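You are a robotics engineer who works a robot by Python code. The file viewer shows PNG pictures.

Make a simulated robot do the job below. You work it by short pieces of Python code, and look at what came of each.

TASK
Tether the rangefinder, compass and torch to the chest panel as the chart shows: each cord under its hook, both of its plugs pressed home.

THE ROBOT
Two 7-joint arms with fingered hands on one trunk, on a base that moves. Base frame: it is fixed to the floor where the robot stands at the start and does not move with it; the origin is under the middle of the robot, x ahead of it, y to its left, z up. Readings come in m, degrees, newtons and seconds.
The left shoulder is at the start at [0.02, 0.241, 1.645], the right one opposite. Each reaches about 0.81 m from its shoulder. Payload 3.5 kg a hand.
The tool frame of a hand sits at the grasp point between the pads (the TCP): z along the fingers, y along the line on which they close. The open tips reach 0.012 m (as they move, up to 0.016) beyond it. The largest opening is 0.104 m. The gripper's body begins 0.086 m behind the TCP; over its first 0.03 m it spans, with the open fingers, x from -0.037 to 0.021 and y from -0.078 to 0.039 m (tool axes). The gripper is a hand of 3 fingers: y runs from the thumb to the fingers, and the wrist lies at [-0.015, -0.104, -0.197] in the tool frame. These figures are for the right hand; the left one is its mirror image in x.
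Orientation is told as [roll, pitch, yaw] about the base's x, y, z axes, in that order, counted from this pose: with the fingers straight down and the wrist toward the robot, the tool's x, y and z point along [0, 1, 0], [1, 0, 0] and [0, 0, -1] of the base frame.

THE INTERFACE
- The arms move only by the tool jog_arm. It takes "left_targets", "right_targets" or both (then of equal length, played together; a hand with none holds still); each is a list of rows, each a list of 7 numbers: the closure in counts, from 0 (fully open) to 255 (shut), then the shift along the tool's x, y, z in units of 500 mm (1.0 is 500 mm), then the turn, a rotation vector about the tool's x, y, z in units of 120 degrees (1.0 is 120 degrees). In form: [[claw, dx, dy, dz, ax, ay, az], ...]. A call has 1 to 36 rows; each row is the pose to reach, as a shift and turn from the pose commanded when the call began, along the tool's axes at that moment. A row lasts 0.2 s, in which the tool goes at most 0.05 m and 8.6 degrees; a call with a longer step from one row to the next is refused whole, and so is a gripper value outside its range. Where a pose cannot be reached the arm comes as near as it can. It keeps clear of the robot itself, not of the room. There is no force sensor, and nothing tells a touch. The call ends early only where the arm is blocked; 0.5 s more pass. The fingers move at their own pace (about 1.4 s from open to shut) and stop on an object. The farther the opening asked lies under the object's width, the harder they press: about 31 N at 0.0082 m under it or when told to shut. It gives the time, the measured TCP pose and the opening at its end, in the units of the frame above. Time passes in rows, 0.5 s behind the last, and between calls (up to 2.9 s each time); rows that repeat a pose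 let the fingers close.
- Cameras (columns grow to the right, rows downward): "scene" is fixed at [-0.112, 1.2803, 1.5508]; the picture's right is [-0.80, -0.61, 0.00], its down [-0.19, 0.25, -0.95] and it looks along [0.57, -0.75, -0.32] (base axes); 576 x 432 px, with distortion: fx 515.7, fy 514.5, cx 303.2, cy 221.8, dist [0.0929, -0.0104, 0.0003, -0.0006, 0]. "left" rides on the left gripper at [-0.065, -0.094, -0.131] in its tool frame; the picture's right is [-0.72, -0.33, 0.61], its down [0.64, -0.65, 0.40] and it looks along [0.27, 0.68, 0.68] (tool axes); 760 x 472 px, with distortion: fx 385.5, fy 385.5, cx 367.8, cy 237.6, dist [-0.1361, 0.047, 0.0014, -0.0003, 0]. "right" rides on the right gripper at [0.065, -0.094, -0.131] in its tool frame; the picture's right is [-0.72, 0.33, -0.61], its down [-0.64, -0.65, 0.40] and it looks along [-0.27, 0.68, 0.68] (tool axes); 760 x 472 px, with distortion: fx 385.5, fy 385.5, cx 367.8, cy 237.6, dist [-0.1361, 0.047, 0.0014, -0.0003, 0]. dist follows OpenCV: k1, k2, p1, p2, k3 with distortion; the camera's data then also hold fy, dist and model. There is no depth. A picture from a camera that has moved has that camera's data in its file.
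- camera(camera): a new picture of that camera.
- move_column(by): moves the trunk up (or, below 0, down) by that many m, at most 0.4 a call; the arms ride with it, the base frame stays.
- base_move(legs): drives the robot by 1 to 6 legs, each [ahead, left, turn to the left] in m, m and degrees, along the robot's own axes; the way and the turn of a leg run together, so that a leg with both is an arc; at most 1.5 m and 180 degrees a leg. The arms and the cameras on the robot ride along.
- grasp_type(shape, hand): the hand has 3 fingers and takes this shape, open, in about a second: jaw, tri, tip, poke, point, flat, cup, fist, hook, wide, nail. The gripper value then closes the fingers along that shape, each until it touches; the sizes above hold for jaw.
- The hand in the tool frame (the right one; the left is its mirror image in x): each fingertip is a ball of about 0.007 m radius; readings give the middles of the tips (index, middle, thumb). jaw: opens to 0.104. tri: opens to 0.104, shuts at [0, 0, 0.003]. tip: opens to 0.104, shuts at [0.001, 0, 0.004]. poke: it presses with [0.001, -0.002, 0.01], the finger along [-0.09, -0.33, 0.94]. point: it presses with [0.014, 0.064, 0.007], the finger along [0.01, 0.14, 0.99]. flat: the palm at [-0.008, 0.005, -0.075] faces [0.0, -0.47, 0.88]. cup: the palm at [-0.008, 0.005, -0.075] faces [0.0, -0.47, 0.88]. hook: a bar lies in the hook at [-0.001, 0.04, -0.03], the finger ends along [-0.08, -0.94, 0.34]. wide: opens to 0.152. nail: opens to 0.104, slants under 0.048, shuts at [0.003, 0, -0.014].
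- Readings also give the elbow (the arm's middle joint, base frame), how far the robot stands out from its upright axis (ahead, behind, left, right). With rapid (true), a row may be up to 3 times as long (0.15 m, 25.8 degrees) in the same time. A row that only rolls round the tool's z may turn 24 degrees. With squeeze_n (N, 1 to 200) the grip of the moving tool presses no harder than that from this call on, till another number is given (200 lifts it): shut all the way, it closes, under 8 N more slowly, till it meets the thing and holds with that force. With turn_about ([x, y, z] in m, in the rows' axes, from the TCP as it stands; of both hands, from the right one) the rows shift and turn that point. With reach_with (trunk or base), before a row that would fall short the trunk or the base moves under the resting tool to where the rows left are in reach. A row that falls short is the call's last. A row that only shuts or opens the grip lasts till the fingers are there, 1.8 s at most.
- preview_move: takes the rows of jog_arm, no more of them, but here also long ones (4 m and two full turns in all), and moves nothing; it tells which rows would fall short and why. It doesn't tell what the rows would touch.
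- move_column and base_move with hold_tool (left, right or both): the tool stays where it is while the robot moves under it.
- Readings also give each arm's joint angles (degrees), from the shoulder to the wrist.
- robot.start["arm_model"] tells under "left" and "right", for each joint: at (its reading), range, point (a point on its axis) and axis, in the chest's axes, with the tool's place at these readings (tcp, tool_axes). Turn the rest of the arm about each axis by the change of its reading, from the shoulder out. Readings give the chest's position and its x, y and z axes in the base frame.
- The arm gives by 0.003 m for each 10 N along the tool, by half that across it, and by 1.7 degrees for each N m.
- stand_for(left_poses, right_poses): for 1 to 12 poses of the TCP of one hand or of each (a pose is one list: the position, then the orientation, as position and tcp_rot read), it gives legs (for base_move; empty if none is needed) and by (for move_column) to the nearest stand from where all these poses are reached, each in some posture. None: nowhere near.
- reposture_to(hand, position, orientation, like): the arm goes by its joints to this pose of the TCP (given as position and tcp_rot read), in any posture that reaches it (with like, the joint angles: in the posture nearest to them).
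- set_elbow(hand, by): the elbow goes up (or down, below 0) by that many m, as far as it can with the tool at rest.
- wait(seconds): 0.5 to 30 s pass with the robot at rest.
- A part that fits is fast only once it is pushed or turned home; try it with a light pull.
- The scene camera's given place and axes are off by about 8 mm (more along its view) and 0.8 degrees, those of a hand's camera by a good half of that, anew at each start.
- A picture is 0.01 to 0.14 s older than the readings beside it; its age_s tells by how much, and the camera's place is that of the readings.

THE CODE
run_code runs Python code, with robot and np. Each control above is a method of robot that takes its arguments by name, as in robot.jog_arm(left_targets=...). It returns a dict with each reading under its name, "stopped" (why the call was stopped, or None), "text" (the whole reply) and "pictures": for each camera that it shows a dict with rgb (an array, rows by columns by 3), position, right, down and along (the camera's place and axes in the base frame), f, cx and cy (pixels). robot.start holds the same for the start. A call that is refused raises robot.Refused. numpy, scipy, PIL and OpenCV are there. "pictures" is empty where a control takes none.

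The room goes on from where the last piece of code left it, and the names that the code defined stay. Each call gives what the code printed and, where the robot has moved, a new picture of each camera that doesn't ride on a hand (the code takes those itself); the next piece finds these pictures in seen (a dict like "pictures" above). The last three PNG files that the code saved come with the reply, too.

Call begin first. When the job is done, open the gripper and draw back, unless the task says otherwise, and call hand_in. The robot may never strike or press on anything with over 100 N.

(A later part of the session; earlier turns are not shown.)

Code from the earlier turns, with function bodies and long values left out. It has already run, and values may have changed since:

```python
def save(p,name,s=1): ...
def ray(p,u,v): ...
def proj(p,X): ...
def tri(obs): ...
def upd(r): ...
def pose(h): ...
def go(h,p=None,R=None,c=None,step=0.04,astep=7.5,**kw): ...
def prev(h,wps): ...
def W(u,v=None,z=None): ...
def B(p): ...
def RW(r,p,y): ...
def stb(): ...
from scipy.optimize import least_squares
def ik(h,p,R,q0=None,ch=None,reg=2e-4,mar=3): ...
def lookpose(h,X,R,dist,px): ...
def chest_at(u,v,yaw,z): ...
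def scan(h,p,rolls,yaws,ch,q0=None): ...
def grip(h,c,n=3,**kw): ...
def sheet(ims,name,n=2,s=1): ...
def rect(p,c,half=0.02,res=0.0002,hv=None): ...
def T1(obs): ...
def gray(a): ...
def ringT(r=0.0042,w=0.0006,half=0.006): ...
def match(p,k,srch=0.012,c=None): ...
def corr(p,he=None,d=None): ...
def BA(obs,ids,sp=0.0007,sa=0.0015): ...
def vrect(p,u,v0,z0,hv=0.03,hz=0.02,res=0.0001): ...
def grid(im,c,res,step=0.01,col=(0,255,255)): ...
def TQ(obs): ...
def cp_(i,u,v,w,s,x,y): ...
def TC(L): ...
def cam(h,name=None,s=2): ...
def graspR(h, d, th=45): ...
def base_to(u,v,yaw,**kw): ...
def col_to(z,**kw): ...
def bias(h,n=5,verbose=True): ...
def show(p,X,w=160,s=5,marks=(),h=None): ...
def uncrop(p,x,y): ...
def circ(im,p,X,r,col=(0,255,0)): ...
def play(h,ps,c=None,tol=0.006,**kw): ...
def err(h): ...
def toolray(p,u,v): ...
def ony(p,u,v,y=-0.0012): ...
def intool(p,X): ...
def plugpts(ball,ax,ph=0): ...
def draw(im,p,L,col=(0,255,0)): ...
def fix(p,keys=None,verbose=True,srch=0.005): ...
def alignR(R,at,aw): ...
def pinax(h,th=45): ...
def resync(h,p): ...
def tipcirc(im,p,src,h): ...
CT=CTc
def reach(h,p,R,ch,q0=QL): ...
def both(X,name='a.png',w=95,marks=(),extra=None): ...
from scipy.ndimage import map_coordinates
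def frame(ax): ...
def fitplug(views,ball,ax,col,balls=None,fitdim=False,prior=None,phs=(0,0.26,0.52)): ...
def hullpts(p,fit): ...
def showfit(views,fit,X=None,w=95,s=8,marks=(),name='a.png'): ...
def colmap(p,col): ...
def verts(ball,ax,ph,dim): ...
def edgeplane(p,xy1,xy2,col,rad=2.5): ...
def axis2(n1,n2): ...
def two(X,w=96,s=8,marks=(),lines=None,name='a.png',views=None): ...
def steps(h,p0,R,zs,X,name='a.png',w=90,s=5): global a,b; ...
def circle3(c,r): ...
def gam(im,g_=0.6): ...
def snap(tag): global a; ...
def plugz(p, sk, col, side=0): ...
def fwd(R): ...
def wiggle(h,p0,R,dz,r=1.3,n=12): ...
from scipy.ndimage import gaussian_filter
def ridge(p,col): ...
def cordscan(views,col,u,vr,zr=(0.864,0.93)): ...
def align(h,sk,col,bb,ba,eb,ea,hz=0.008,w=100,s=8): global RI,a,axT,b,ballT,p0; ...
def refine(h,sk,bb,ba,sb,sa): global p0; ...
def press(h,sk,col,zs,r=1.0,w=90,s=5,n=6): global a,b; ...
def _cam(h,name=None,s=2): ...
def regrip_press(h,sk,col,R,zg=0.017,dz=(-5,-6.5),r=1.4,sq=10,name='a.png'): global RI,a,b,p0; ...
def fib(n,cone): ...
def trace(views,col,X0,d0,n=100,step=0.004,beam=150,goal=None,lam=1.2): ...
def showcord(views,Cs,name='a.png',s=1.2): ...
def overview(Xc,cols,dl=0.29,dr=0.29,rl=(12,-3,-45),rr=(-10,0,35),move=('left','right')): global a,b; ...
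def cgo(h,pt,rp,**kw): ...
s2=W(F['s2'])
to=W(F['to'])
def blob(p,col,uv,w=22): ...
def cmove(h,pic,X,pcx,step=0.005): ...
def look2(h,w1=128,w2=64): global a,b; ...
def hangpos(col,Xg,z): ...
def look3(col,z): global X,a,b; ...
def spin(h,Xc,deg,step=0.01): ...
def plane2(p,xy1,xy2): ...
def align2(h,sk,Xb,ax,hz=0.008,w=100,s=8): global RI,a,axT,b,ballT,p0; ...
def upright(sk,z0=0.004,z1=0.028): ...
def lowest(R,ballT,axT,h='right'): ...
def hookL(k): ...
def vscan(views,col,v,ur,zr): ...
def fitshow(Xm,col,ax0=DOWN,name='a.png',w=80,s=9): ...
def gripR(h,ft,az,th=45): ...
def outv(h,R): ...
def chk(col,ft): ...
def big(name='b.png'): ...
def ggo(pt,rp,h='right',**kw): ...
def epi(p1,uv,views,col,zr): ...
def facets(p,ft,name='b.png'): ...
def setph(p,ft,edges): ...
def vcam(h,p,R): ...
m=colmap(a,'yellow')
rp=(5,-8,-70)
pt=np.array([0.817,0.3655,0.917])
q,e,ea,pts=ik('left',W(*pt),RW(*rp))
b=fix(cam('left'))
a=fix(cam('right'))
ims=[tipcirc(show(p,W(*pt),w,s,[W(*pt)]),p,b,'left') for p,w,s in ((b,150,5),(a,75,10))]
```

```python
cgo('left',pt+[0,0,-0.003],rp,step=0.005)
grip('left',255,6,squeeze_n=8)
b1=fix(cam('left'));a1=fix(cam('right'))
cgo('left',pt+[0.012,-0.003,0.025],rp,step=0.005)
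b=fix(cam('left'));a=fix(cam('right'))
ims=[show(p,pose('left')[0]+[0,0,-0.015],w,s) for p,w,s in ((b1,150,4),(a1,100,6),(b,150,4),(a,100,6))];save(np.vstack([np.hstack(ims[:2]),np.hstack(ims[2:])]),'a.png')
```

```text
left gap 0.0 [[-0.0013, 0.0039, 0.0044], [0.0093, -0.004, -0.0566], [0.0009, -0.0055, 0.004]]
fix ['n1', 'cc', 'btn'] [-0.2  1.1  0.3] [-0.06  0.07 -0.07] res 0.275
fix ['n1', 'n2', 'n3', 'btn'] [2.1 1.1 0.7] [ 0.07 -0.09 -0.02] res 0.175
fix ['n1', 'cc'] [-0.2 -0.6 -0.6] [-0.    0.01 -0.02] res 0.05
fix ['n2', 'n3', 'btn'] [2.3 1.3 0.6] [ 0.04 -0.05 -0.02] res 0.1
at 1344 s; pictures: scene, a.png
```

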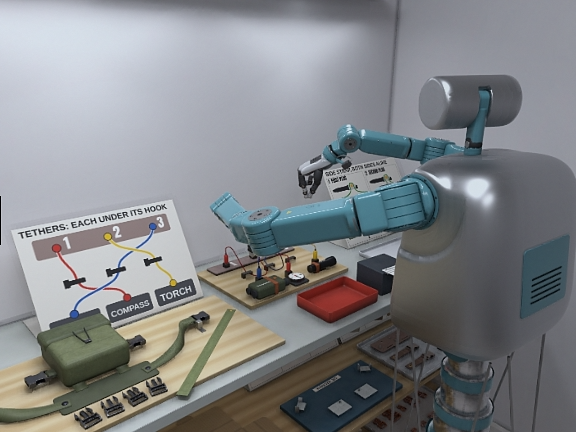

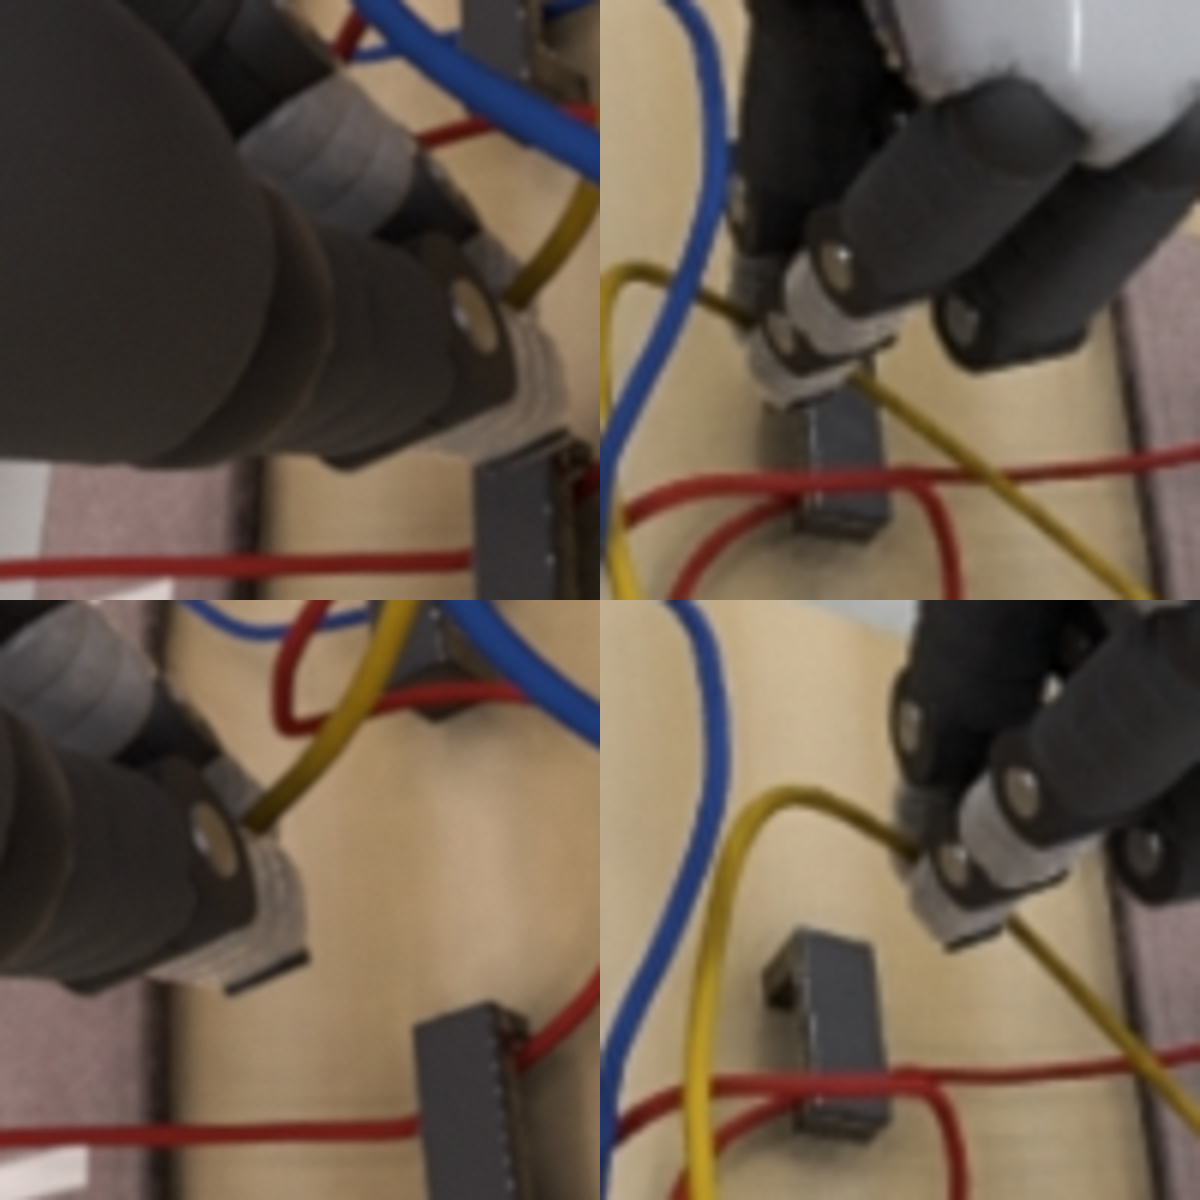

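```python
RV2=RW(-20,-15,62);pV2=W(0.80,0.0,1.05)
t2=prev('right',[(pV2,RV2)]).split('\n')[0];print(t2)
if 'every' in t2: go('right',pV2,RV2,step=0.02,astep=5)
ok=cgo('left',(0.85,0.345,0.99),(5,-8,-65),step=0.008)
ok=ok and cgo('left',(0.865,0.29,1.025),(5,-10,-55),step=0.008)
ok=ok and cgo('left',(0.868,0.22,1.015),(5,-10,-42),step=0.008)
b=fix(cam('left'));a=fix(cam('right'));save(np.hstack([b['rgb'],a['rgb']]),'c.png');stb()
```

```text
every row is in reach
fix ['n2', 'n3'] [ 0.2 -0.5 -0.2] [-0.01  0.   -0.01] res 0.075
fix ['n2', 'n3', 'cc'] [ 0.2 -0.1  0. ] [-0.02 -0.04  0.01] res 0.125
left B [0.8682 0.2176 1.0195] [  4.8 -10.2 -42. ] gap 0.0 tip q [86.2, 27.1, -81.3, 70.5, 70.3, -44.6, 7.5] elb [0.552 0.492 1.196]
right B [0.7995 0.0006 1.048 ] [-20.1 -15.1  62. ] gap 0.0 tip q [83.5, 42.1, -78.3, 90.8, 79.6, -38.1, -22.1] elb [ 0.46  -0.277  1.193]
t 1355.7 base [0.1946 0.1628] -4.0 chest [0.2325 0.1597 1.24  ] [0.9614, -0.256, -0.1009] [-0.335, 0.42] [0.7, 0.24, 0.423, 0.493]
at 1356 s; pictures: scene, c.png
```

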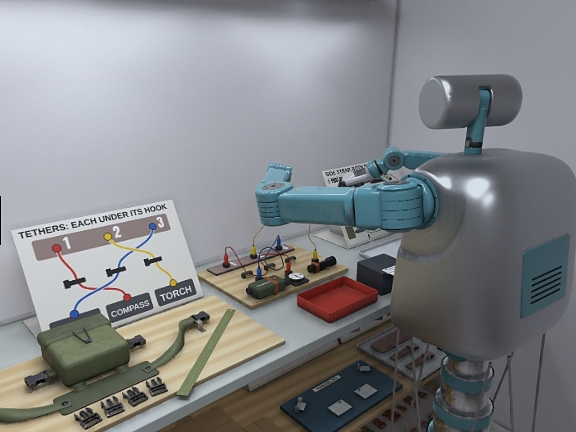

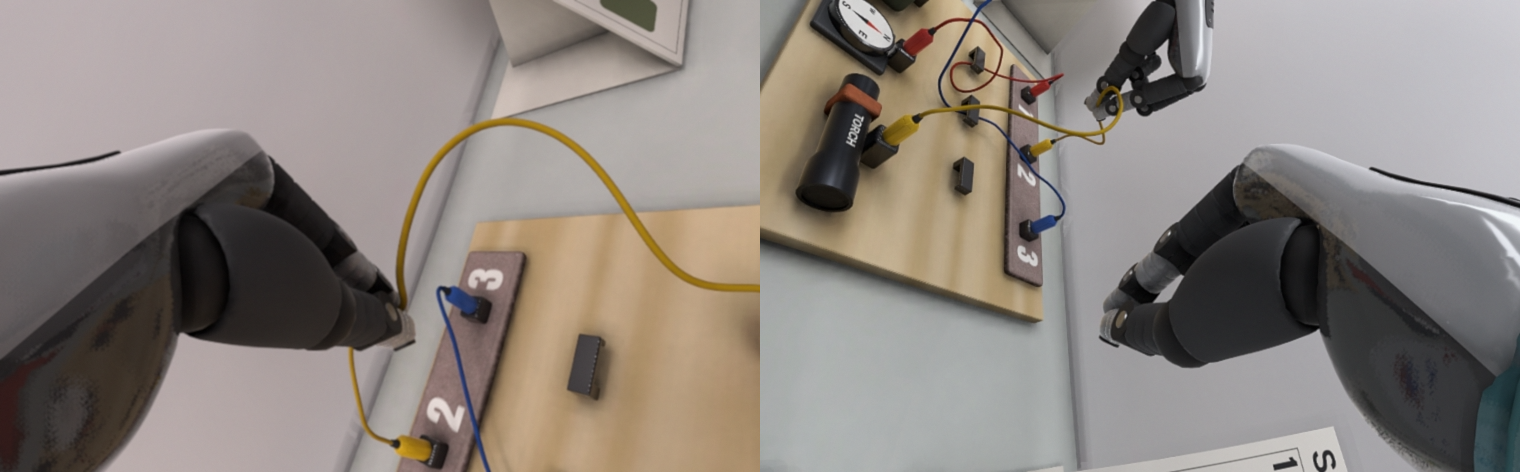

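```python
for p,rp_ in [((0.875,0.18,0.96),(15,-10,-45)),((0.876,0.172,0.90),(25,-10,-50))]:
    q,e,ea,pts=ik('left',W(*p),RW(*rp_));print(p,rp_,q.round(0),round(e,4),round(ea,1),B(W(*p)+RW(*rp_)@CT['left'][0]))
ok=cgo('left',(0.875,0.185,0.965),(15,-10,-45),step=0.008)
ok=ok and cgo('left',(0.876,0.175,0.915),(25,-10,-50),step=0.008)
b=fix(cam('left'));a=fix(cam('right'));save(np.hstack([b['rgb'],a['rgb']]),'c.png');stb()
```

```text
(0.875, 0.18, 0.96) (15, -10, -45) [ 81.  19. -86.  67.  51. -41.  16.] 0.0 0.0 [0.7416 0.1884 1.0499]
(0.876, 0.172, 0.9) (25, -10, -50) [ 74.  15. -86.  62.  33. -36.  19.] 0.0 0.0 [0.7327 0.1788 0.9732]
nofix ['n3']
fix ['n3', 'cc'] [ 0.2 -0.2  0.1] [-0.02 -0.02  0.  ] res 0.05
left B [0.8755 0.1727 0.9223] [ 24.9  -9.9 -50. ] gap 0.0 tip q [78.1, 16.2, -90.1, 65.3, 36.1, -37.1, 21.6] elb [0.554 0.437 1.147]
right B [0.7995 0.0005 1.048 ] [-20.1 -15.1  62. ] gap 0.0 tip q [83.6, 42.1, -78.3, 90.8, 79.6, -38.1, -22.1] elb [ 0.46  -0.277  1.193]
t 1361.9 base [0.1946 0.1628] -4.0 chest [0.2326 0.1596 1.2397] [0.9614, -0.256, -0.1012] [-0.335, 0.42] [0.702, 0.24, 0.362, 0.493]
at 1363 s; pictures: scene, c.png
```

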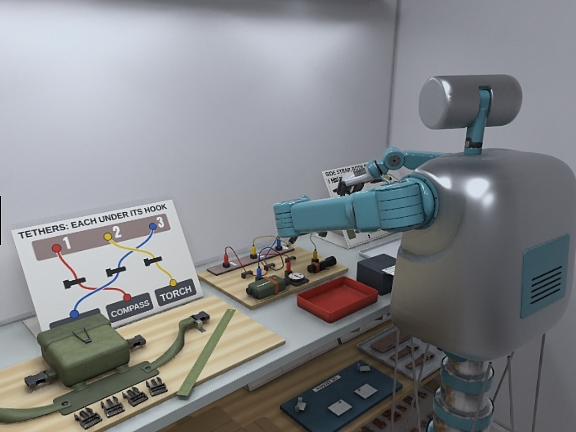

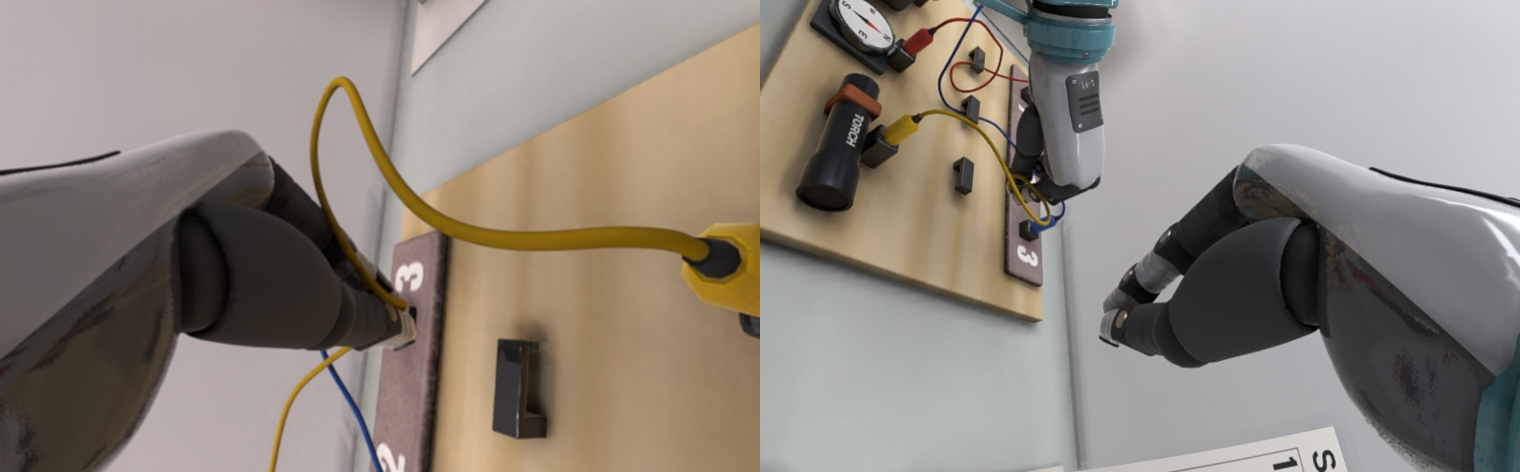

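```python
ok=cgo('left',(0.879,0.178,0.905),(10,-10,-50),step=0.006)
ok=ok and cgo('left',(0.881,0.18,0.885),(8,-10,-50),step=0.005)
b1=fix(cam('left'));a1=fix(cam('right'))
grip('left',212,4)
cgo('left',(0.881,0.185,0.92),(8,-10,-50),step=0.005)
b=fix(cam('left'));a=fix(cam('right'));save(np.vstack([np.hstack([b1['rgb'],a1['rgb']]),np.hstack([b['rgb'],a['rgb']])]),'c.png');stb()
```

```text
nofix []
fix ['n3', 'cc'] [ 0.2  0.  -0.1] [-0.02 -0.02  0.01] res 0.05
left gap 0.0151 [[-0.0005, 0.0109, 0.0023], [0.0092, -0.0033, -0.0535], [-0.0003, -0.0101, 0.0021]]
nofix []
fix ['n3', 'cc'] [ 0.2  0.  -0.1] [-0.01 -0.01 -0.  ] res 0.025
left B [0.8811 0.1846 0.9261] [  8.  -10.4 -50. ] gap 0.0191 tip q [80.1, 16.4, -87.7, 52.2, 80.7, -31.2, -12.5] elb [0.557 0.437 1.161]
right B [0.7994 0.0005 1.0479] [-20.1 -15.1  62. ] gap 0.0 tip q [83.5, 42.1, -78.3, 90.8, 79.7, -38.1, -22.2] elb [ 0.46  -0.277  1.193]
t 1372.1 base [0.1946 0.1628] -4.0 chest [0.2325 0.1597 1.24  ] [0.9614, -0.256, -0.1009] [-0.335, 0.42] [0.722, 0.24, 0.364, 0.493]
at 1373 s; pictures: scene, c.png
```

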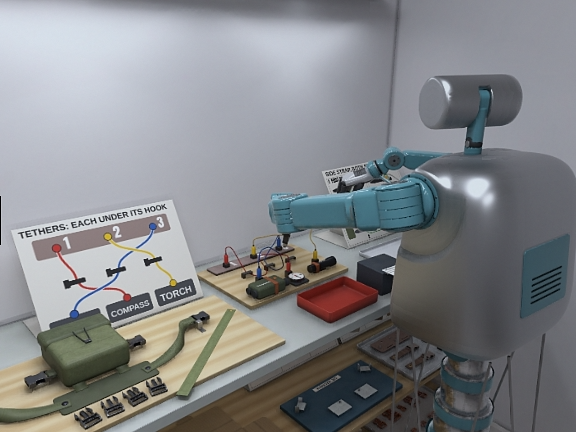

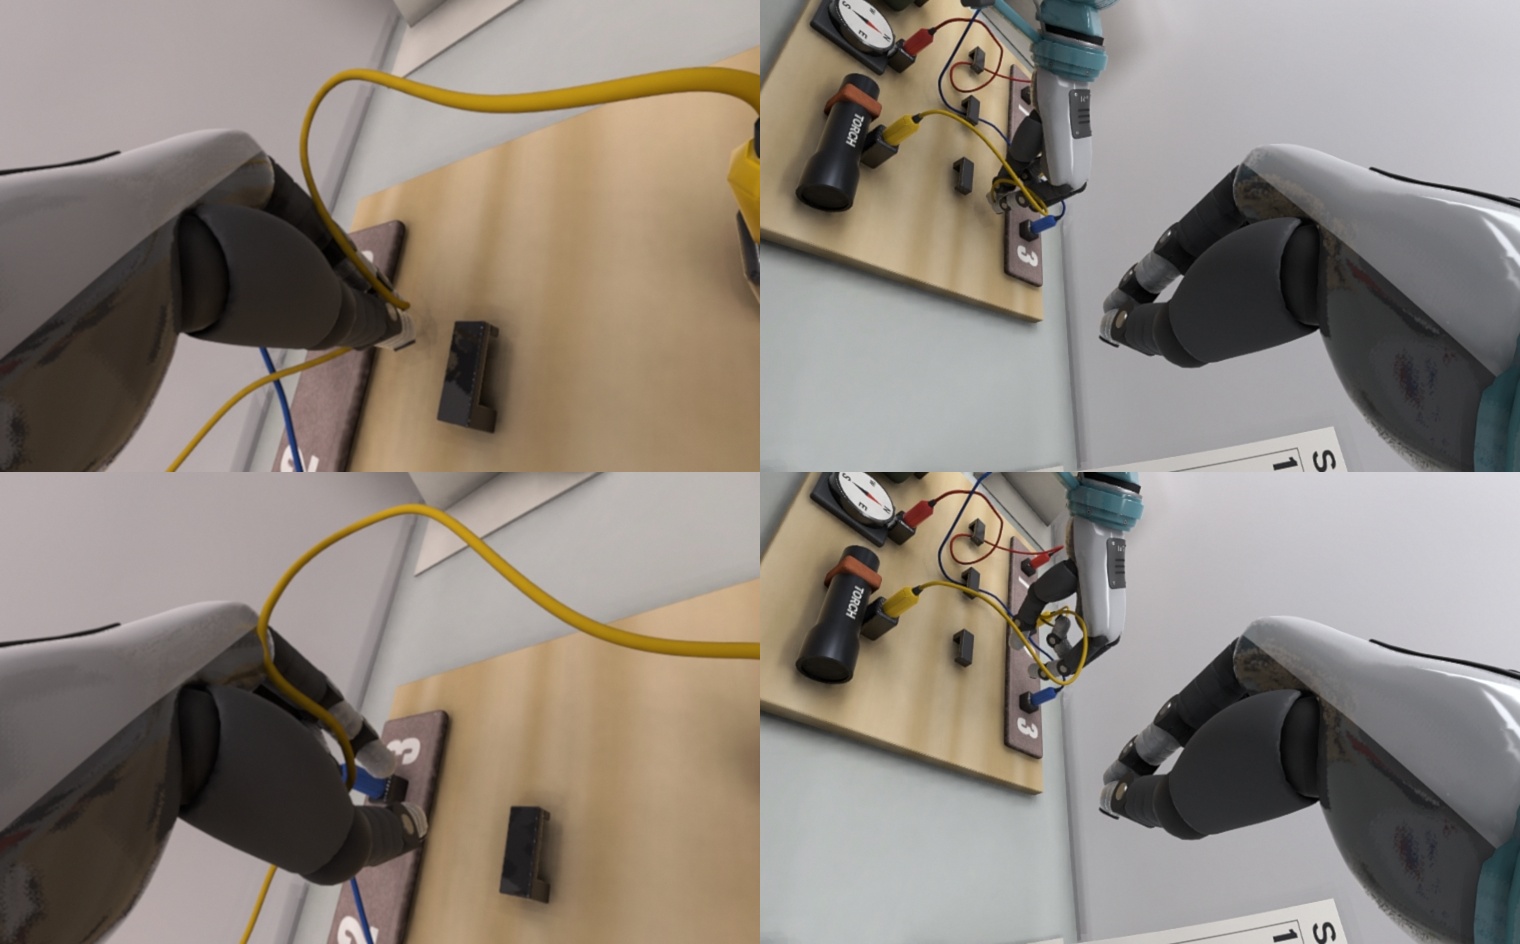

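```python
grip('left',185,2)
cgo('left',(0.875,0.19,1.05),(8,-10,-50),step=0.008)
Xc=W(0.84,0.20,0.93)
RV=RW(20,-5,-60);pV=lookpose('left',Xc,RV,0.30,(575,230));print(B(pV))
go('left',pV,RV,step=0.02)
RV2=RW(-15,-10,55);pV2=lookpose('right',Xc,RV2,0.32,(185,220));print(B(pV2))
t2=prev('right',[(pV2,RV2)]).split('\n')[0];print(t2)
if 'every' in t2: go('right',pV2,RV2,step=0.02,astep=5)
b=fix(cam('left'));a=fix(cam('right'));save(np.hstack([b['rgb'],a['rgb']]),'c.png');stb()
```

```text
left gap 0.0303 [[0.0, 0.0214, 0.0038], [0.008, -0.0026, -0.0459], [0.0005, -0.0222, 0.0034]]
[0.8403 0.279  1.0873]
[0.8303 0.0883 1.0803]
every row is in reach
fix ['n2', 'n3'] [ 0.4 -0.3  0.2] [-0.02 -0.02  0.01] res 0.075
nofix ['n1']
left B [0.842  0.2772 1.0883] [ 20.   -5.1 -59.9] gap 0.0303 tip q [97.9, 38.8, -87.3, 84.3, 79.9, -49.3, -12.5] elb [0.53  0.546 1.249]
right B [0.8303 0.0893 1.0787] [-14.9 -10.2  54.7] gap 0.0 tip q [90.8, 22.6, -78.9, 76.1, 73.5, -49.3, -6.9] elb [ 0.52  -0.193  1.219]
t 1382.9 base [0.1946 0.1628] -4.0 chest [0.2308 0.1605 1.2392] [0.9612, -0.256, -0.1024] [-0.335, 0.42] [0.669, 0.24, 0.474, 0.401]
at 1383 s; pictures: scene, c.png
```

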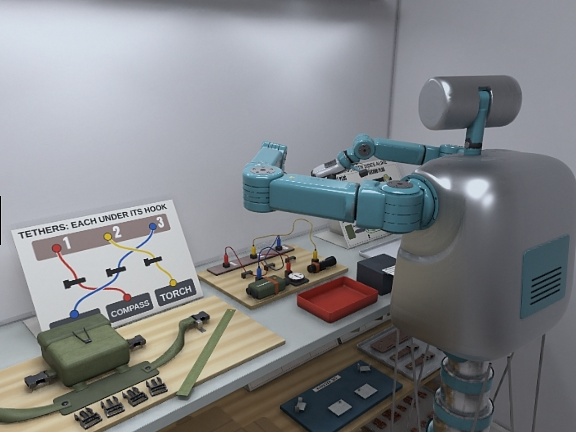

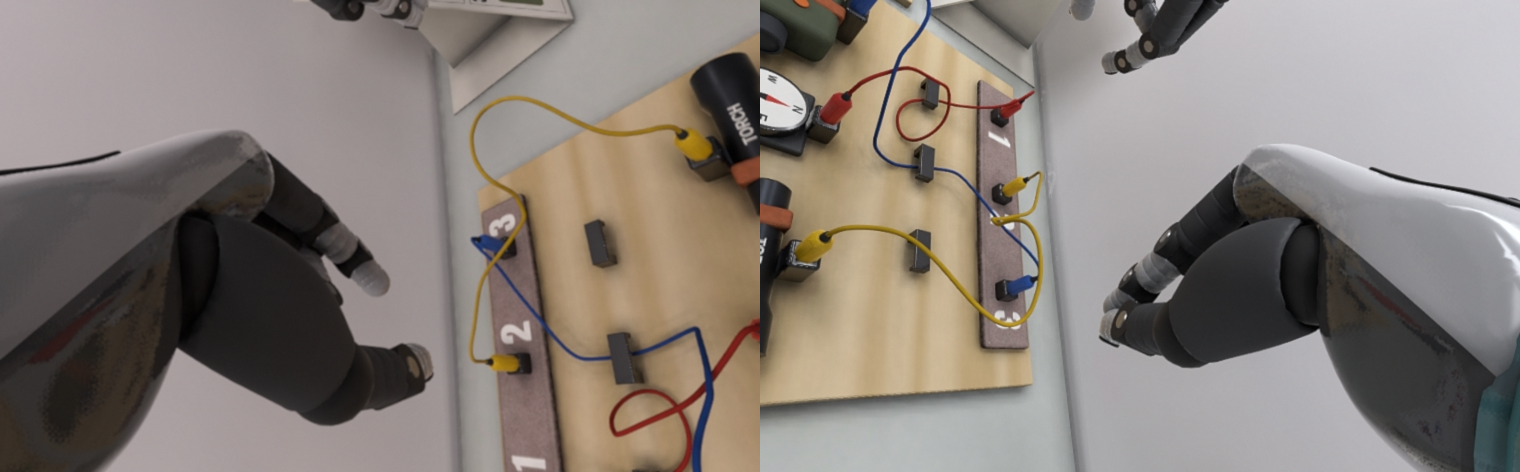

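```python
from scipy.interpolate import splprep,splev
from scipy.spatial import cKDTree
def snap(p,pts,col,n=300,rad=3):
    pts=np.array(pts,float);tck,_=splprep(pts.T,s=0,k=3);u=np.linspace(0,1,n);C=np.array(splev(u,tck)).T;T=np.array(splev(u,tck,der=1)).T;T/=np.linalg.norm(T,axis=1)[:,None];N=T[:,::-1]*[1,-1]
    m=gaussian_filter(colmap(p,col),0.8);ss=np.arange(-rad,rad+.01,0.2);o=[]
    for c,nn in zip(C,N):
        q=c+np.outer(ss,nn);o.append(ss[np.argmax(map_coordinates(m,[q[:,1],q[:,0]],order=1)-0.004*ss**2)])
    return C+N*gaussian_filter(np.array(o),3)[:,None]
def curve3(views,polys,X0,X1,n=40):
    ar=lambda C:np.r_[0,np.cumsum(np.linalg.norm(np.diff(C,axis=0),axis=1))]
    # DTW on epipolar distance for the start
    A_,B_=polys[0][::3],polys[1][::3];ra=[ray(views[0],*q) for q in A_];rb=[ray(views[1],*q) for q in B_]
    D=np.array([[abs((o1-o2)@np.cross(d1,d2))/np.linalg.norm(np.cross(d1,d2)) for o2,d2 in rb] for o1,d1 in ra]);Cc=np.full((len(A_)+1,len(B_)+1),1e9);Cc[0,0]=0
    for i in range(len(A_)):
        for j in range(len(B_)): Cc[i+1,j+1]=D[i,j]+min(Cc[i,j],Cc[i,j+1]+2e-4,Cc[i+1,j]+2e-4)
    i,j=len(A_),len(B_);P_=[]
    while i>0 and j>0:
        P_.append(tri([(views[0],*A_[i-1]),(views[1],*B_[j-1])])[0]);k=np.argmin([Cc[i-1,j-1],Cc[i-1,j]+2e-4,Cc[i,j-1]+2e-4]);i,j=[(i-1,j-1),(i-1,j),(i,j-1)][k]
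    P_=gaussian_filter(np.array(P_[::-1]),(2,0),mode='nearest');s_=ar(P_);X=np.array([np.interp(np.linspace(0,s_[-1],n),s_,P_[:,k]) for k in range(3)]).T
    tr=[cKDTree(C) for C in polys]
    def f(x):
        X=x.reshape(-1,3);r=[]
        for p,C,t in zip(views,polys,tr):
            uv=proj(p,X);_,k=t.query(uv);k=np.clip(k,1,len(C)-2);T=C[k+1]-C[k-1];T/=np.linalg.norm(T,axis=1)[:,None];d=uv-C[k];r.append((d[:,0]*T[:,1]-d[:,1]*T[:,0])/0.7)
        L=np.linalg.norm(np.diff(X,axis=0),axis=1);r+=[(L-L.mean())/0.0005,np.diff(X,2,axis=0).ravel()/0.002,(X[0]-X0)/0.002,(X[-1]-X1)/0.002];return np.concatenate(r)
    X=least_squares(f,X.ravel(),x_scale=0.001,loss='soft_l1',max_nfev=40).x.reshape(-1,3);return X,ar(X)
PL=snap(b,[(676,128),(650,130),(615,133),(585,126),(555,109),(525,98),(500,100),(479,117),(472,143),(481,170),(500,187),(519,200),(523,217),(508,243),(487,270),(478,300),(474,330),(473,352),(478,361),(486,362)],'yellow')
PR=snap(a,[(72,231),(90,227),(115,228),(145,236),(172,255),(197,283),(222,308),(243,322),(260,320),(275,297),(280,265),(277,235),(264,219),(248,222),(236,221),(247,216),(266,214),(277,200),(281,182),(279,172),(273,175)],'yellow',rad=2)
X,s_=curve3([b,a],[PL,PR],to+[0,0,0.039],s2+[0,0,0.039])
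for x,s0 in zip(X,s_): print(round(s0,3),B(x).round(4))
sc=cam('scene');ims=[draw(show(p,W(0.85,0.2,0.94),w,s),p,[X]) for p,w,s in ((b,300,2),(a,300,2),(sc,100,6))];save(np.hstack(ims),'a.png')
```

```text
0.0 [0.7581 0.1647 0.9383]
0.01 [0.7637 0.1653 0.9463]
0.019 [0.7715 0.1656 0.952 ]
0.029 [0.7796 0.1644 0.9573]
0.039 [0.7872 0.1612 0.9623]
0.048 [0.7938 0.1559 0.967 ]
0.058 [0.7995 0.1493 0.9713]
0.068 [0.8048 0.142  0.9749]
0.078 [0.8102 0.1345 0.9778]
0.087 [0.816 0.127 0.98 ]
0.097 [0.8224 0.1199 0.9817]
0.107 [0.8297 0.1137 0.9829]
0.116 [0.838  0.1088 0.9841]
0.126 [0.8472 0.1073 0.9866]
0.136 [0.8547 0.1115 0.9908]
0.145 [0.8582 0.1193 0.9952]
0.155 [0.8595 0.1281 0.9989]
0.165 [0.8597 0.1374 1.0018]
0.174 [0.8591 0.1469 1.0036]
0.184 [0.8578 0.1565 1.0044]
0.194 [0.8557 0.1659 1.0034]
0.203 [0.8529 0.1742 0.9993]
0.213 [0.8505 0.1789 0.9912]
0.223 [0.8491 0.1811 0.9819]
0.232 [0.8499 0.1845 0.9728]
0.242 [0.8539 0.1888 0.9651]
0.252 [0.86   0.194  0.9595]
0.262 [0.8679 0.199  0.9572]
0.271 [0.8763 0.2035 0.9554]
0.281 [0.885  0.2077 0.954 ]
0.291 [0.8935 0.2121 0.9532]
0.3 [0.9015 0.2176 0.9525]
0.31 [0.9083 0.2245 0.9516]
0.32 [0.9136 0.2325 0.9503]
0.329 [0.9181 0.241  0.9485]
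0.339 [0.9222 0.2496 0.9467]
0.349 [0.9264 0.2582 0.945 ]
0.359 [0.9309 0.2666 0.9431]
0.368 [0.9348 0.2749 0.9398]
0.378 [0.9346 0.2821 0.9332]
at 1385 s; pictures: a.png
```

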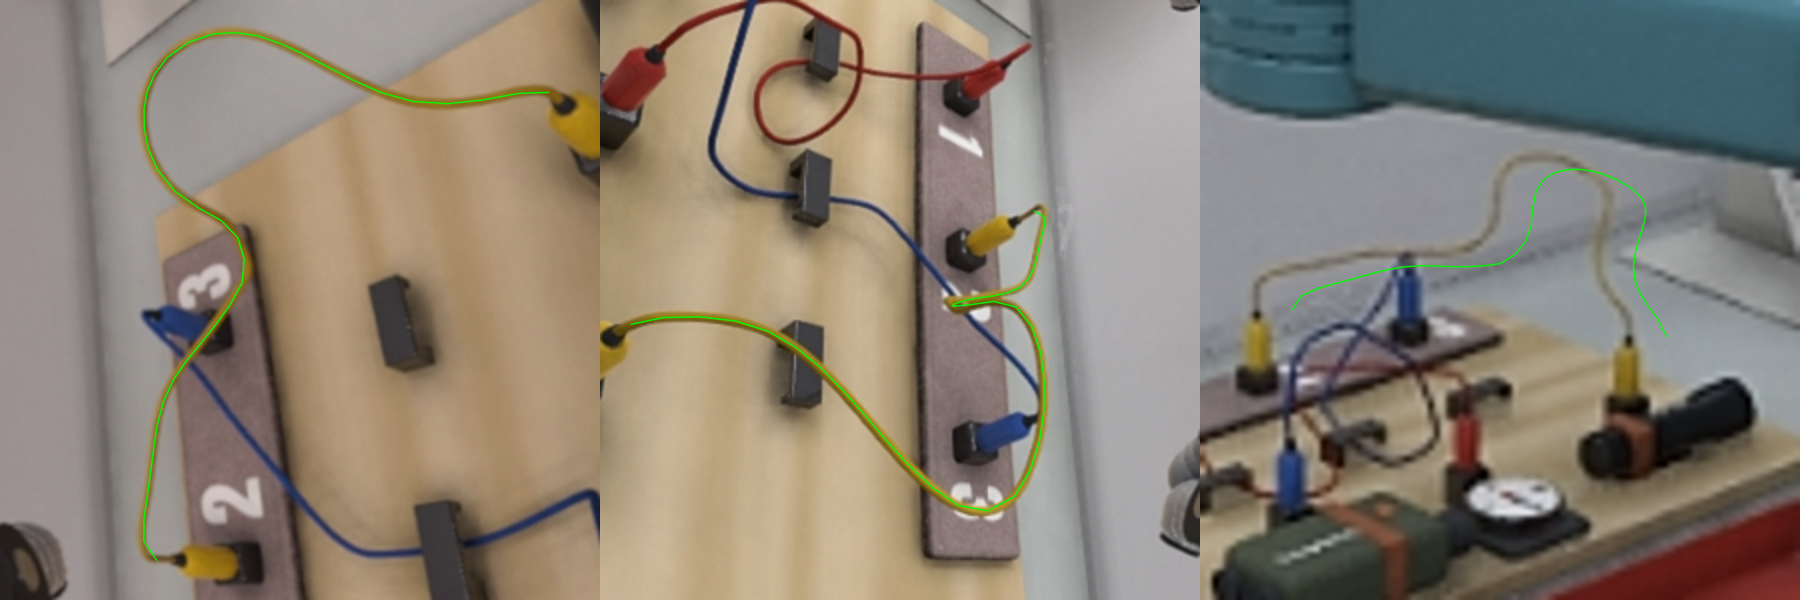

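```python
T=[('left',(0.8565,0.162,1.004),(0,-5,5)),('left',(0.865,0.16,0.94),(0,-12,-35)),('left',(0.872,0.16,0.874),(0,-20,-70)),('left',(0.872,0.21,0.874),(0,-20,-70)),
   ('right',(0.822,0.14,0.95),(-10,-20,80)),('right',(0.822,0.15,0.869),(-10,-20,85)),('right',(0.822,0.205,0.869),(-10,-20,85))]
for base in [(0.1946,0.163,-4),(0.195,0.20,0),(0.195,0.20,4),(0.195,0.24,4),(0.195,0.17,3)]:
  for z in (1.24,1.16):
    ch=chest_at(*base,z);o=[]
    for h,p,rp_ in T:
        q,e,ea,pts=ik(h,W(*p),RW(*rp_),ch=ch);o.append(f'{h[0]} e{e*1000:.0f}/{ea:.0f} q2 {q[1]:.0f} q4 {q[3]:.0f}')
    print(base,z,' | '.join(o))
```

```text
(0.1946, 0.163, -4) 1.24 l e0/0 q2 8 q4 62 | l e0/0 q2 17 q4 61 | l e14/4 q2 1 q4 11 | l e11/3 q2 6 q4 11 | r e0/0 q2 6 q4 41 | r e10/3 q2 -6 q4 11 | r e15/4 q2 -11 q4 11
(0.1946, 0.163, -4) 1.16 l e0/0 q2 10 q4 68 | l e0/0 q2 22 q4 73 | l e0/0 q2 10 q4 33 | l e0/0 q2 17 q4 37 | r e0/0 q2 13 q4 57 | r e0/0 q2 5 q4 40 | r e0/0 q2 -4 q4 31
(0.195, 0.2, 0) 1.24 l e0/0 q2 -8 q4 44 | l e0/0 q2 3 q4 47 | l e27/7 q2 -7 q4 11 | l e22/6 q2 -2 q4 11 | r e0/0 q2 19 q4 53 | r e0/0 q2 2 q4 14 | r e3/1 q2 -3 q4 12
(0.195, 0.2, 0) 1.16 l e0/0 q2 -5 q4 52 | l e0/0 q2 8 q4 60 | l e6/2 q2 -7 q4 12 | l e2/1 q2 -2 q4 12 | r e0/0 q2 26 q4 67 | r e0/0 q2 18 q4 53 | r e0/0 q2 12 q4 50
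(0.195, 0.2, 4) 1.24 l e0/0 q2 -19 q4 29 | l e0/0 q2 -7 q4 33 | l e37/9 q2 -11 q4 11 | l e31/8 q2 -6 q4 11 | r e0/0 q2 27 q4 62 | r e0/0 q2 15 q4 37 | r e0/0 q2 8 q4 33
(0.195, 0.2, 4) 1.16 l e0/0 q2 -14 q4 41 | l e0/0 q2 0 q4 51 | l e16/4 q2 -11 q4 11 | l e11/3 q2 -6 q4 11 | r e0/0 q2 33 q4 74 | r e0/0 q2 26 q4 61 | r e0/0 q2 20 q4 59
(0.195, 0.24, 4) 1.24 l e12/3 q2 -20 q4 32 | l e3/1 q2 -20 q4 14 | l e44/10 q2 -15 q4 11 | l e36/9 q2 -10 q4 11 | r e0/0 q2 31 q4 61 | r e0/0 q2 19 q4 38 | r e0/0 q2 14 q4 37
(0.195, 0.24, 4) 1.16 l e7/2 q2 -20 q4 34 | l e0/0 q2 -8 q4 42 | l e21/5 q2 -15 q4 11 | l e14/4 q2 -10 q4 11 | r e0/0 q2 37 q4 73 | r e0/0 q2 30 q4 61 | r e0/0 q2 25 q4 61
(0.195, 0.17, 3) 1.24 l e0/0 q2 -8 q4 45 | l e0/0 q2 2 q4 44 | l e31/8 q2 -7 q4 11 | l e27/7 q2 -3 q4 11 | r e0/0 q2 22 q4 59 | r e0/0 q2 9 q4 32 | r e0/0 q2 -1 q4 20
(0.195, 0.17, 3) 1.16 l e0/0 q2 -5 q4 53 | l e0/0 q2 8 q4 59 | l e10/3 q2 -7 q4 11 | l e7/2 q2 -2 q4 12 | r e0/0 q2 28 q4 71 | r e0/0 q2 21 q4 58 | r e0/0 q2 14 q4 54
at 1385 s; pictures: none, as the robot has not moved
```

```python
col_to(1.165,hold_tool='both');stb()
RV2=RW(-20,-15,62);pV2=W(0.81,0.0,1.07)
go('right',pV2,RV2,step=0.02,astep=5)
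rp=(0,-5,8);pt=B(X[19]*0.4+X[20]*0.6);print(pt)
t=prev('left',[(W(*pt)+[0,0,0.06],RW(*rp))]).split('\n')[0];print(t)
if 'every' in t:
    grip('left',200,2);cgo('left',pt+[0,0,0.06],rp,step=0.015,astep=5);cgo('left',pt+[0,0,0.02],rp,step=0.01)
b=fix(cam('left'));a=fix(cam('right'));save(np.hstack([b['rgb'],a['rgb']]),'c.png');stb()
ims=[tipcirc(draw(show(p,W(*pt)+[0,0,0.0],150,5,[W(*pt)]),p,[X]),p,b,'left') for p in (b,a)];save(np.hstack(ims),'a.png')
```

```text
left B [0.8413 0.2775 1.09  ] [ 20.   -5.1 -59.9] gap 0.0303 tip q [108.2, 40.2, -83.5, 87.4, 84.0, -58.0, -11.3] elb [0.546 0.553 1.206]
right B [0.8308 0.0895 1.0806] [-15.2 -10.4  54.9] gap 0.0 tip q [101.2, 24.1, -75.9, 80.7, 76.8, -57.0, -3.7] elb [ 0.536 -0.201  1.18 ]
t 1389.2 base [0.1946 0.1628] -4.0 chest [0.2534 0.1584 1.1671] [0.9538, -0.254, -0.1605] [-0.26, 0.494] [0.669, 0.24, 0.482, 0.41]
[0.8565 0.1621 1.0038]
every row is in reach
left gap 0.0229 [[0.0008, 0.0183, 0.0039], [0.009, -0.0038, -0.0471], [0.0002, -0.019, 0.0034]]
nofix []
fix ['n1', 'n2', 'n3', 'cc'] [0.6 0.2 0.3] [ 0.03 -0.08 -0.  ] res 0.125
left B [0.8572 0.1622 1.0255] [ 0.  -5.   7.8] gap 0.0218 tip q [105.7, 10.0, -90.5, 70.8, 55.4, -80.4, 75.2] elb [0.591 0.401 1.197]
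right B [ 0.809  -0.0006  1.0677] [-19.9 -15.1  61.9] gap 0.0 tip q [94.9, 42.5, -72.2, 93.3, 83.8, -49.8, -19.2] elb [ 0.488 -0.283  1.155]
t 1397.2 base [0.1946 0.1628] -4.0 chest [0.2535 0.1584 1.1668] [0.9538, -0.254, -0.1607] [-0.26, 0.494] [0.703, 0.24, 0.327, 0.497]
at 1398 s; pictures: scene, c.png, a.png
```

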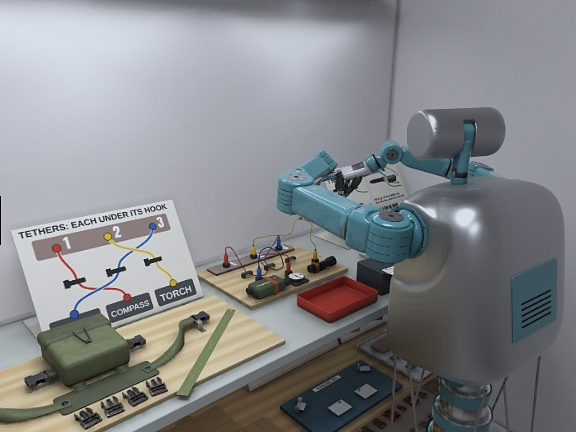

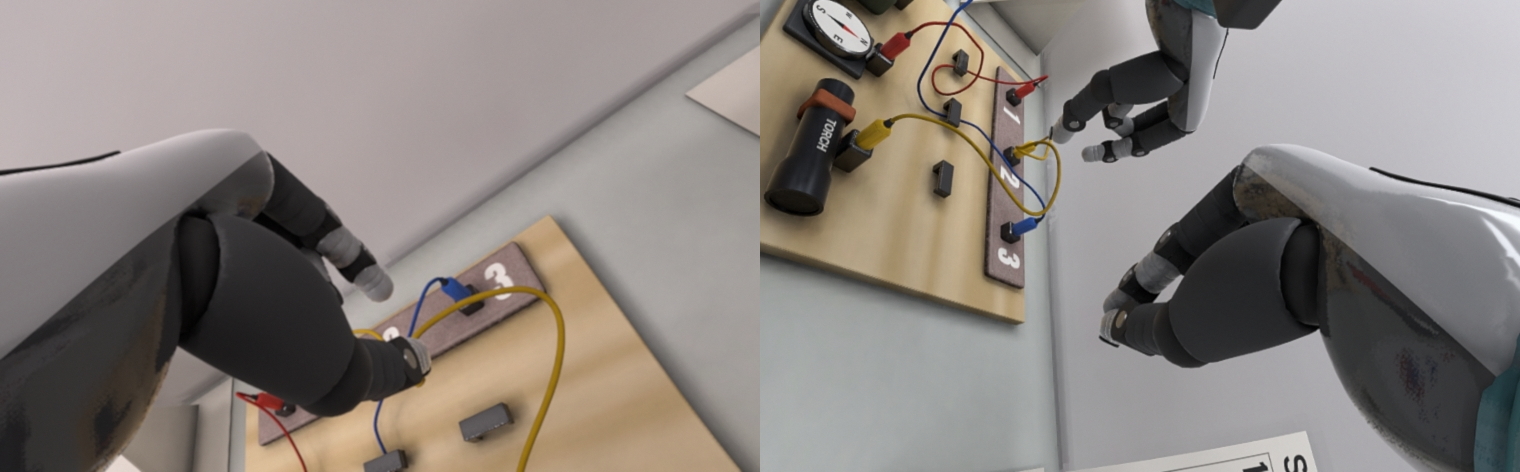

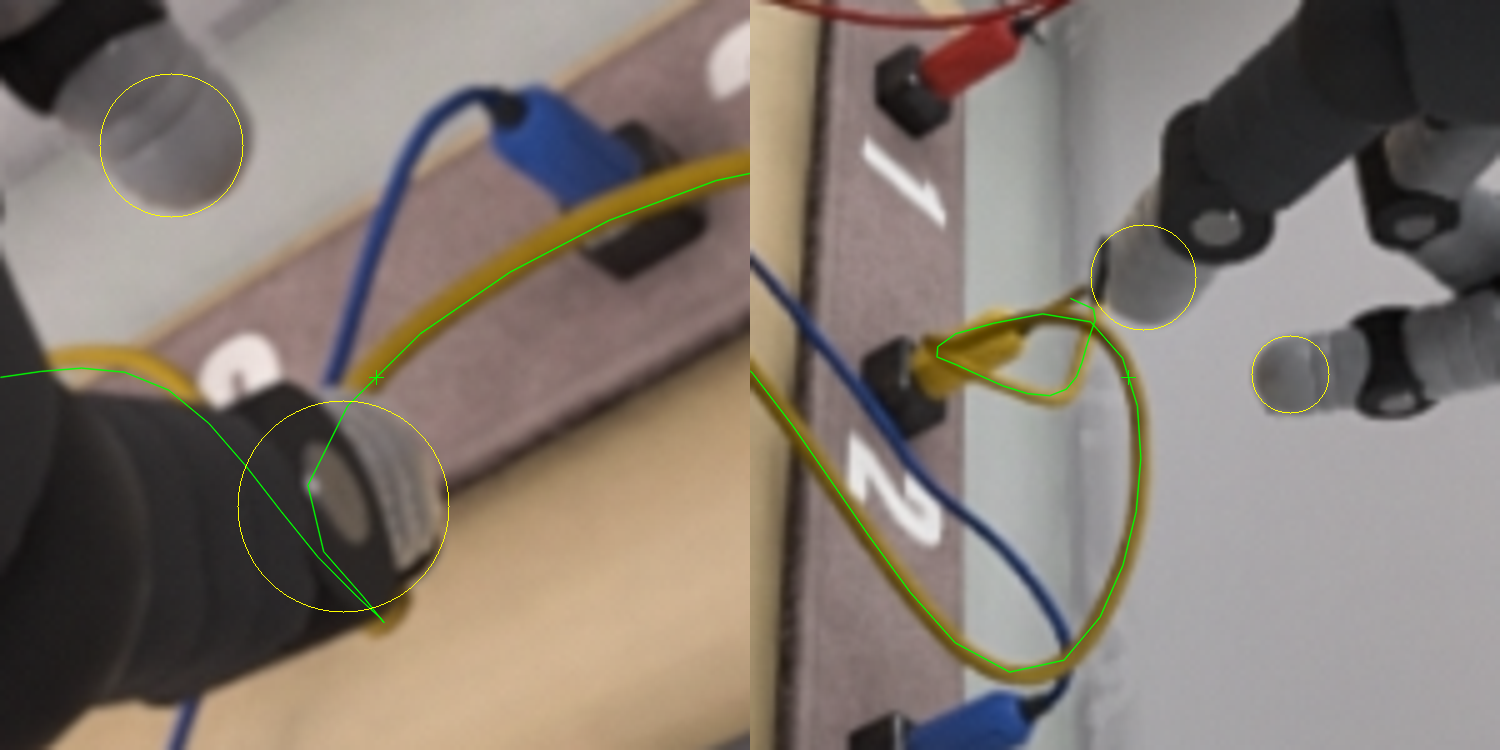

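```python
cgo('left',pt+[0.0005,0,-0.001],rp,step=0.005);upd(robot.wait(seconds=0.5))
b1=fix(cam('left'));a1=fix(cam('right'));print(intool(b1,W(*pt)))
i1=[tipcirc(show(p,W(*pt),w,s,[W(*pt)]),p,b1,'left') for p,w,s in ((b1,150,4),(a1,100,6))]
grip('left',255,6,squeeze_n=8)
b=fix(cam('left'));a=fix(cam('right'))
i2=[show(p,W(*pt),w,s) for p,w,s in ((b,150,4),(a,100,6))]
save(np.vstack([np.hstack(i1),np.hstack(i2)]),'a.png')
```

```text
nofix []
fix ['n1', 'n2', 'n3', 'cc'] [0.6 0.3 0.2] [ 0.04 -0.08 -0.01] res 0.175
[-0.002  -0.0012  0.0017]
left gap 0.0 [[-0.0019, 0.0024, 0.0041], [0.0086, -0.0031, -0.0551], [-0.0007, -0.0049, 0.003]]
nofix ['n1']
fix ['n1', 'n2', 'n3', 'cc'] [0.6 0.3 0.2] [ 0.04 -0.07 -0.01] res 0.1
at 1405 s; pictures: scene, a.png
```

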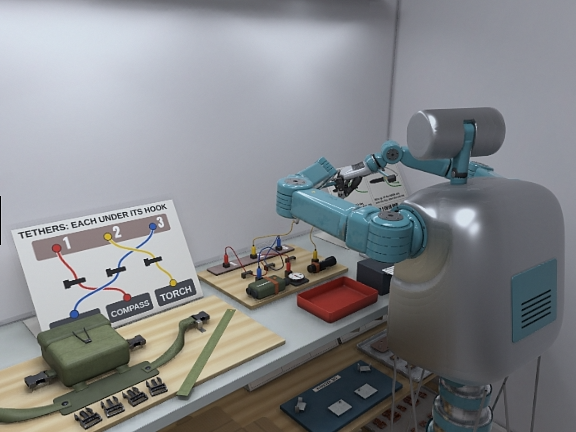

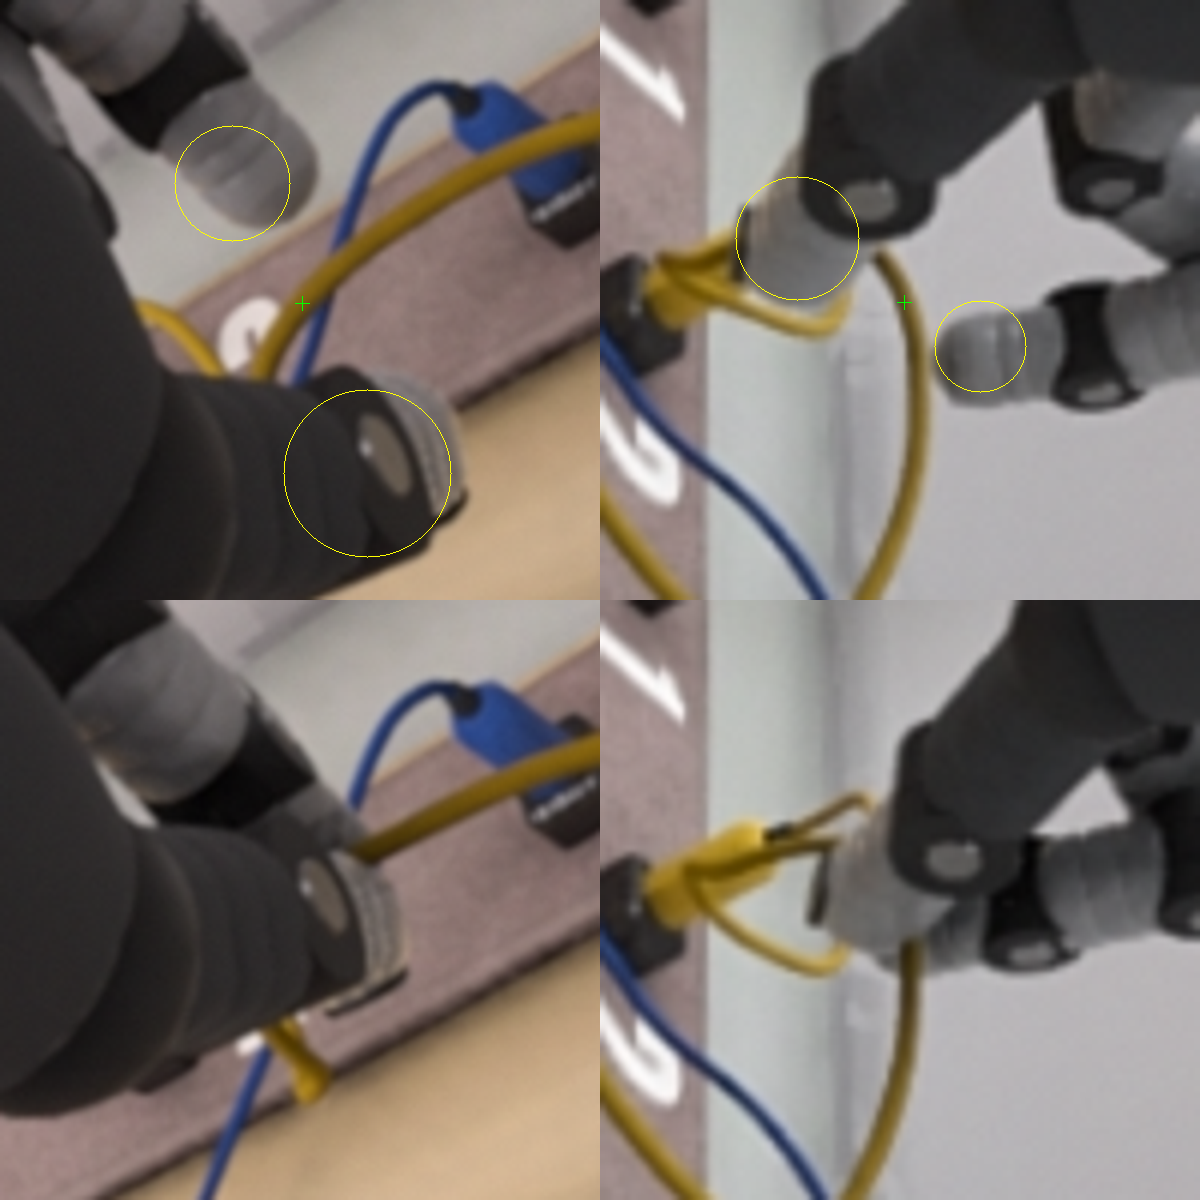

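```python
wp=[((0.885,0.135,0.99),(0,-8,-10)),((0.892,0.125,0.95),(3,-12,-35)),((0.89,0.125,0.905),(5,-15,-50)),((0.885,0.128,0.88),(5,-18,-55))]
for p,rp_ in wp:
    q,e,ea,pts=ik('left',W(*p),RW(*rp_));print(p,rp_,q.round(0),round(e,4),round(ea,1))
go('right',W(0.79,-0.04,1.05),RW(-22,-18,62),step=0.02)
ims=[]
for p,rp_ in wp[:3]:
    if not cgo('left',p,rp_,step=0.008): break
b=fix(cam('left'));a=fix(cam('right'));save(np.hstack([b['rgb'],a['rgb']]),'c.png');stb()
```

```text
(0.885, 0.135, 0.99) (0, -8, -10) [101.   9. -91.  65.  54. -62.  59.] 0.0 0.0
(0.892, 0.125, 0.95) (3, -12, -35) [ 95.  13. -91.  63.  62. -42.  30.] 0.0 0.0
(0.89, 0.125, 0.905) (5, -15, -50) [ 86.  15. -84.  59.  74. -33.  -1.] 0.0 0.0
(0.885, 0.128, 0.88) (5, -18, -55) [ 79.  16. -77.  58.  79. -31. -17.] 0.0 0.0
nofix []
nofix ['n1']
left B [0.89   0.1258 0.9087] [  5.2 -15.2 -50.3] gap 0.0 tip q [88.9, 15.2, -89.6, 59.3, 77.0, -30.7, 0.4] elb [0.587 0.426 1.111]
right B [ 0.7886 -0.0415  1.0486] [-22.  -17.8  62.1] gap 0.0 tip q [89.3, 52.3, -70.4, 101.1, 83.9, -44.1, -22.2] elb [ 0.445 -0.318  1.136]
t 1413.8 base [0.1946 0.1628] -4.0 chest [0.253  0.1577 1.1673] [0.9538, -0.254, -0.1607] [-0.26, 0.494] [0.726, 0.24, 0.357, 0.535]
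at 1414 s; pictures: scene, c.png
```

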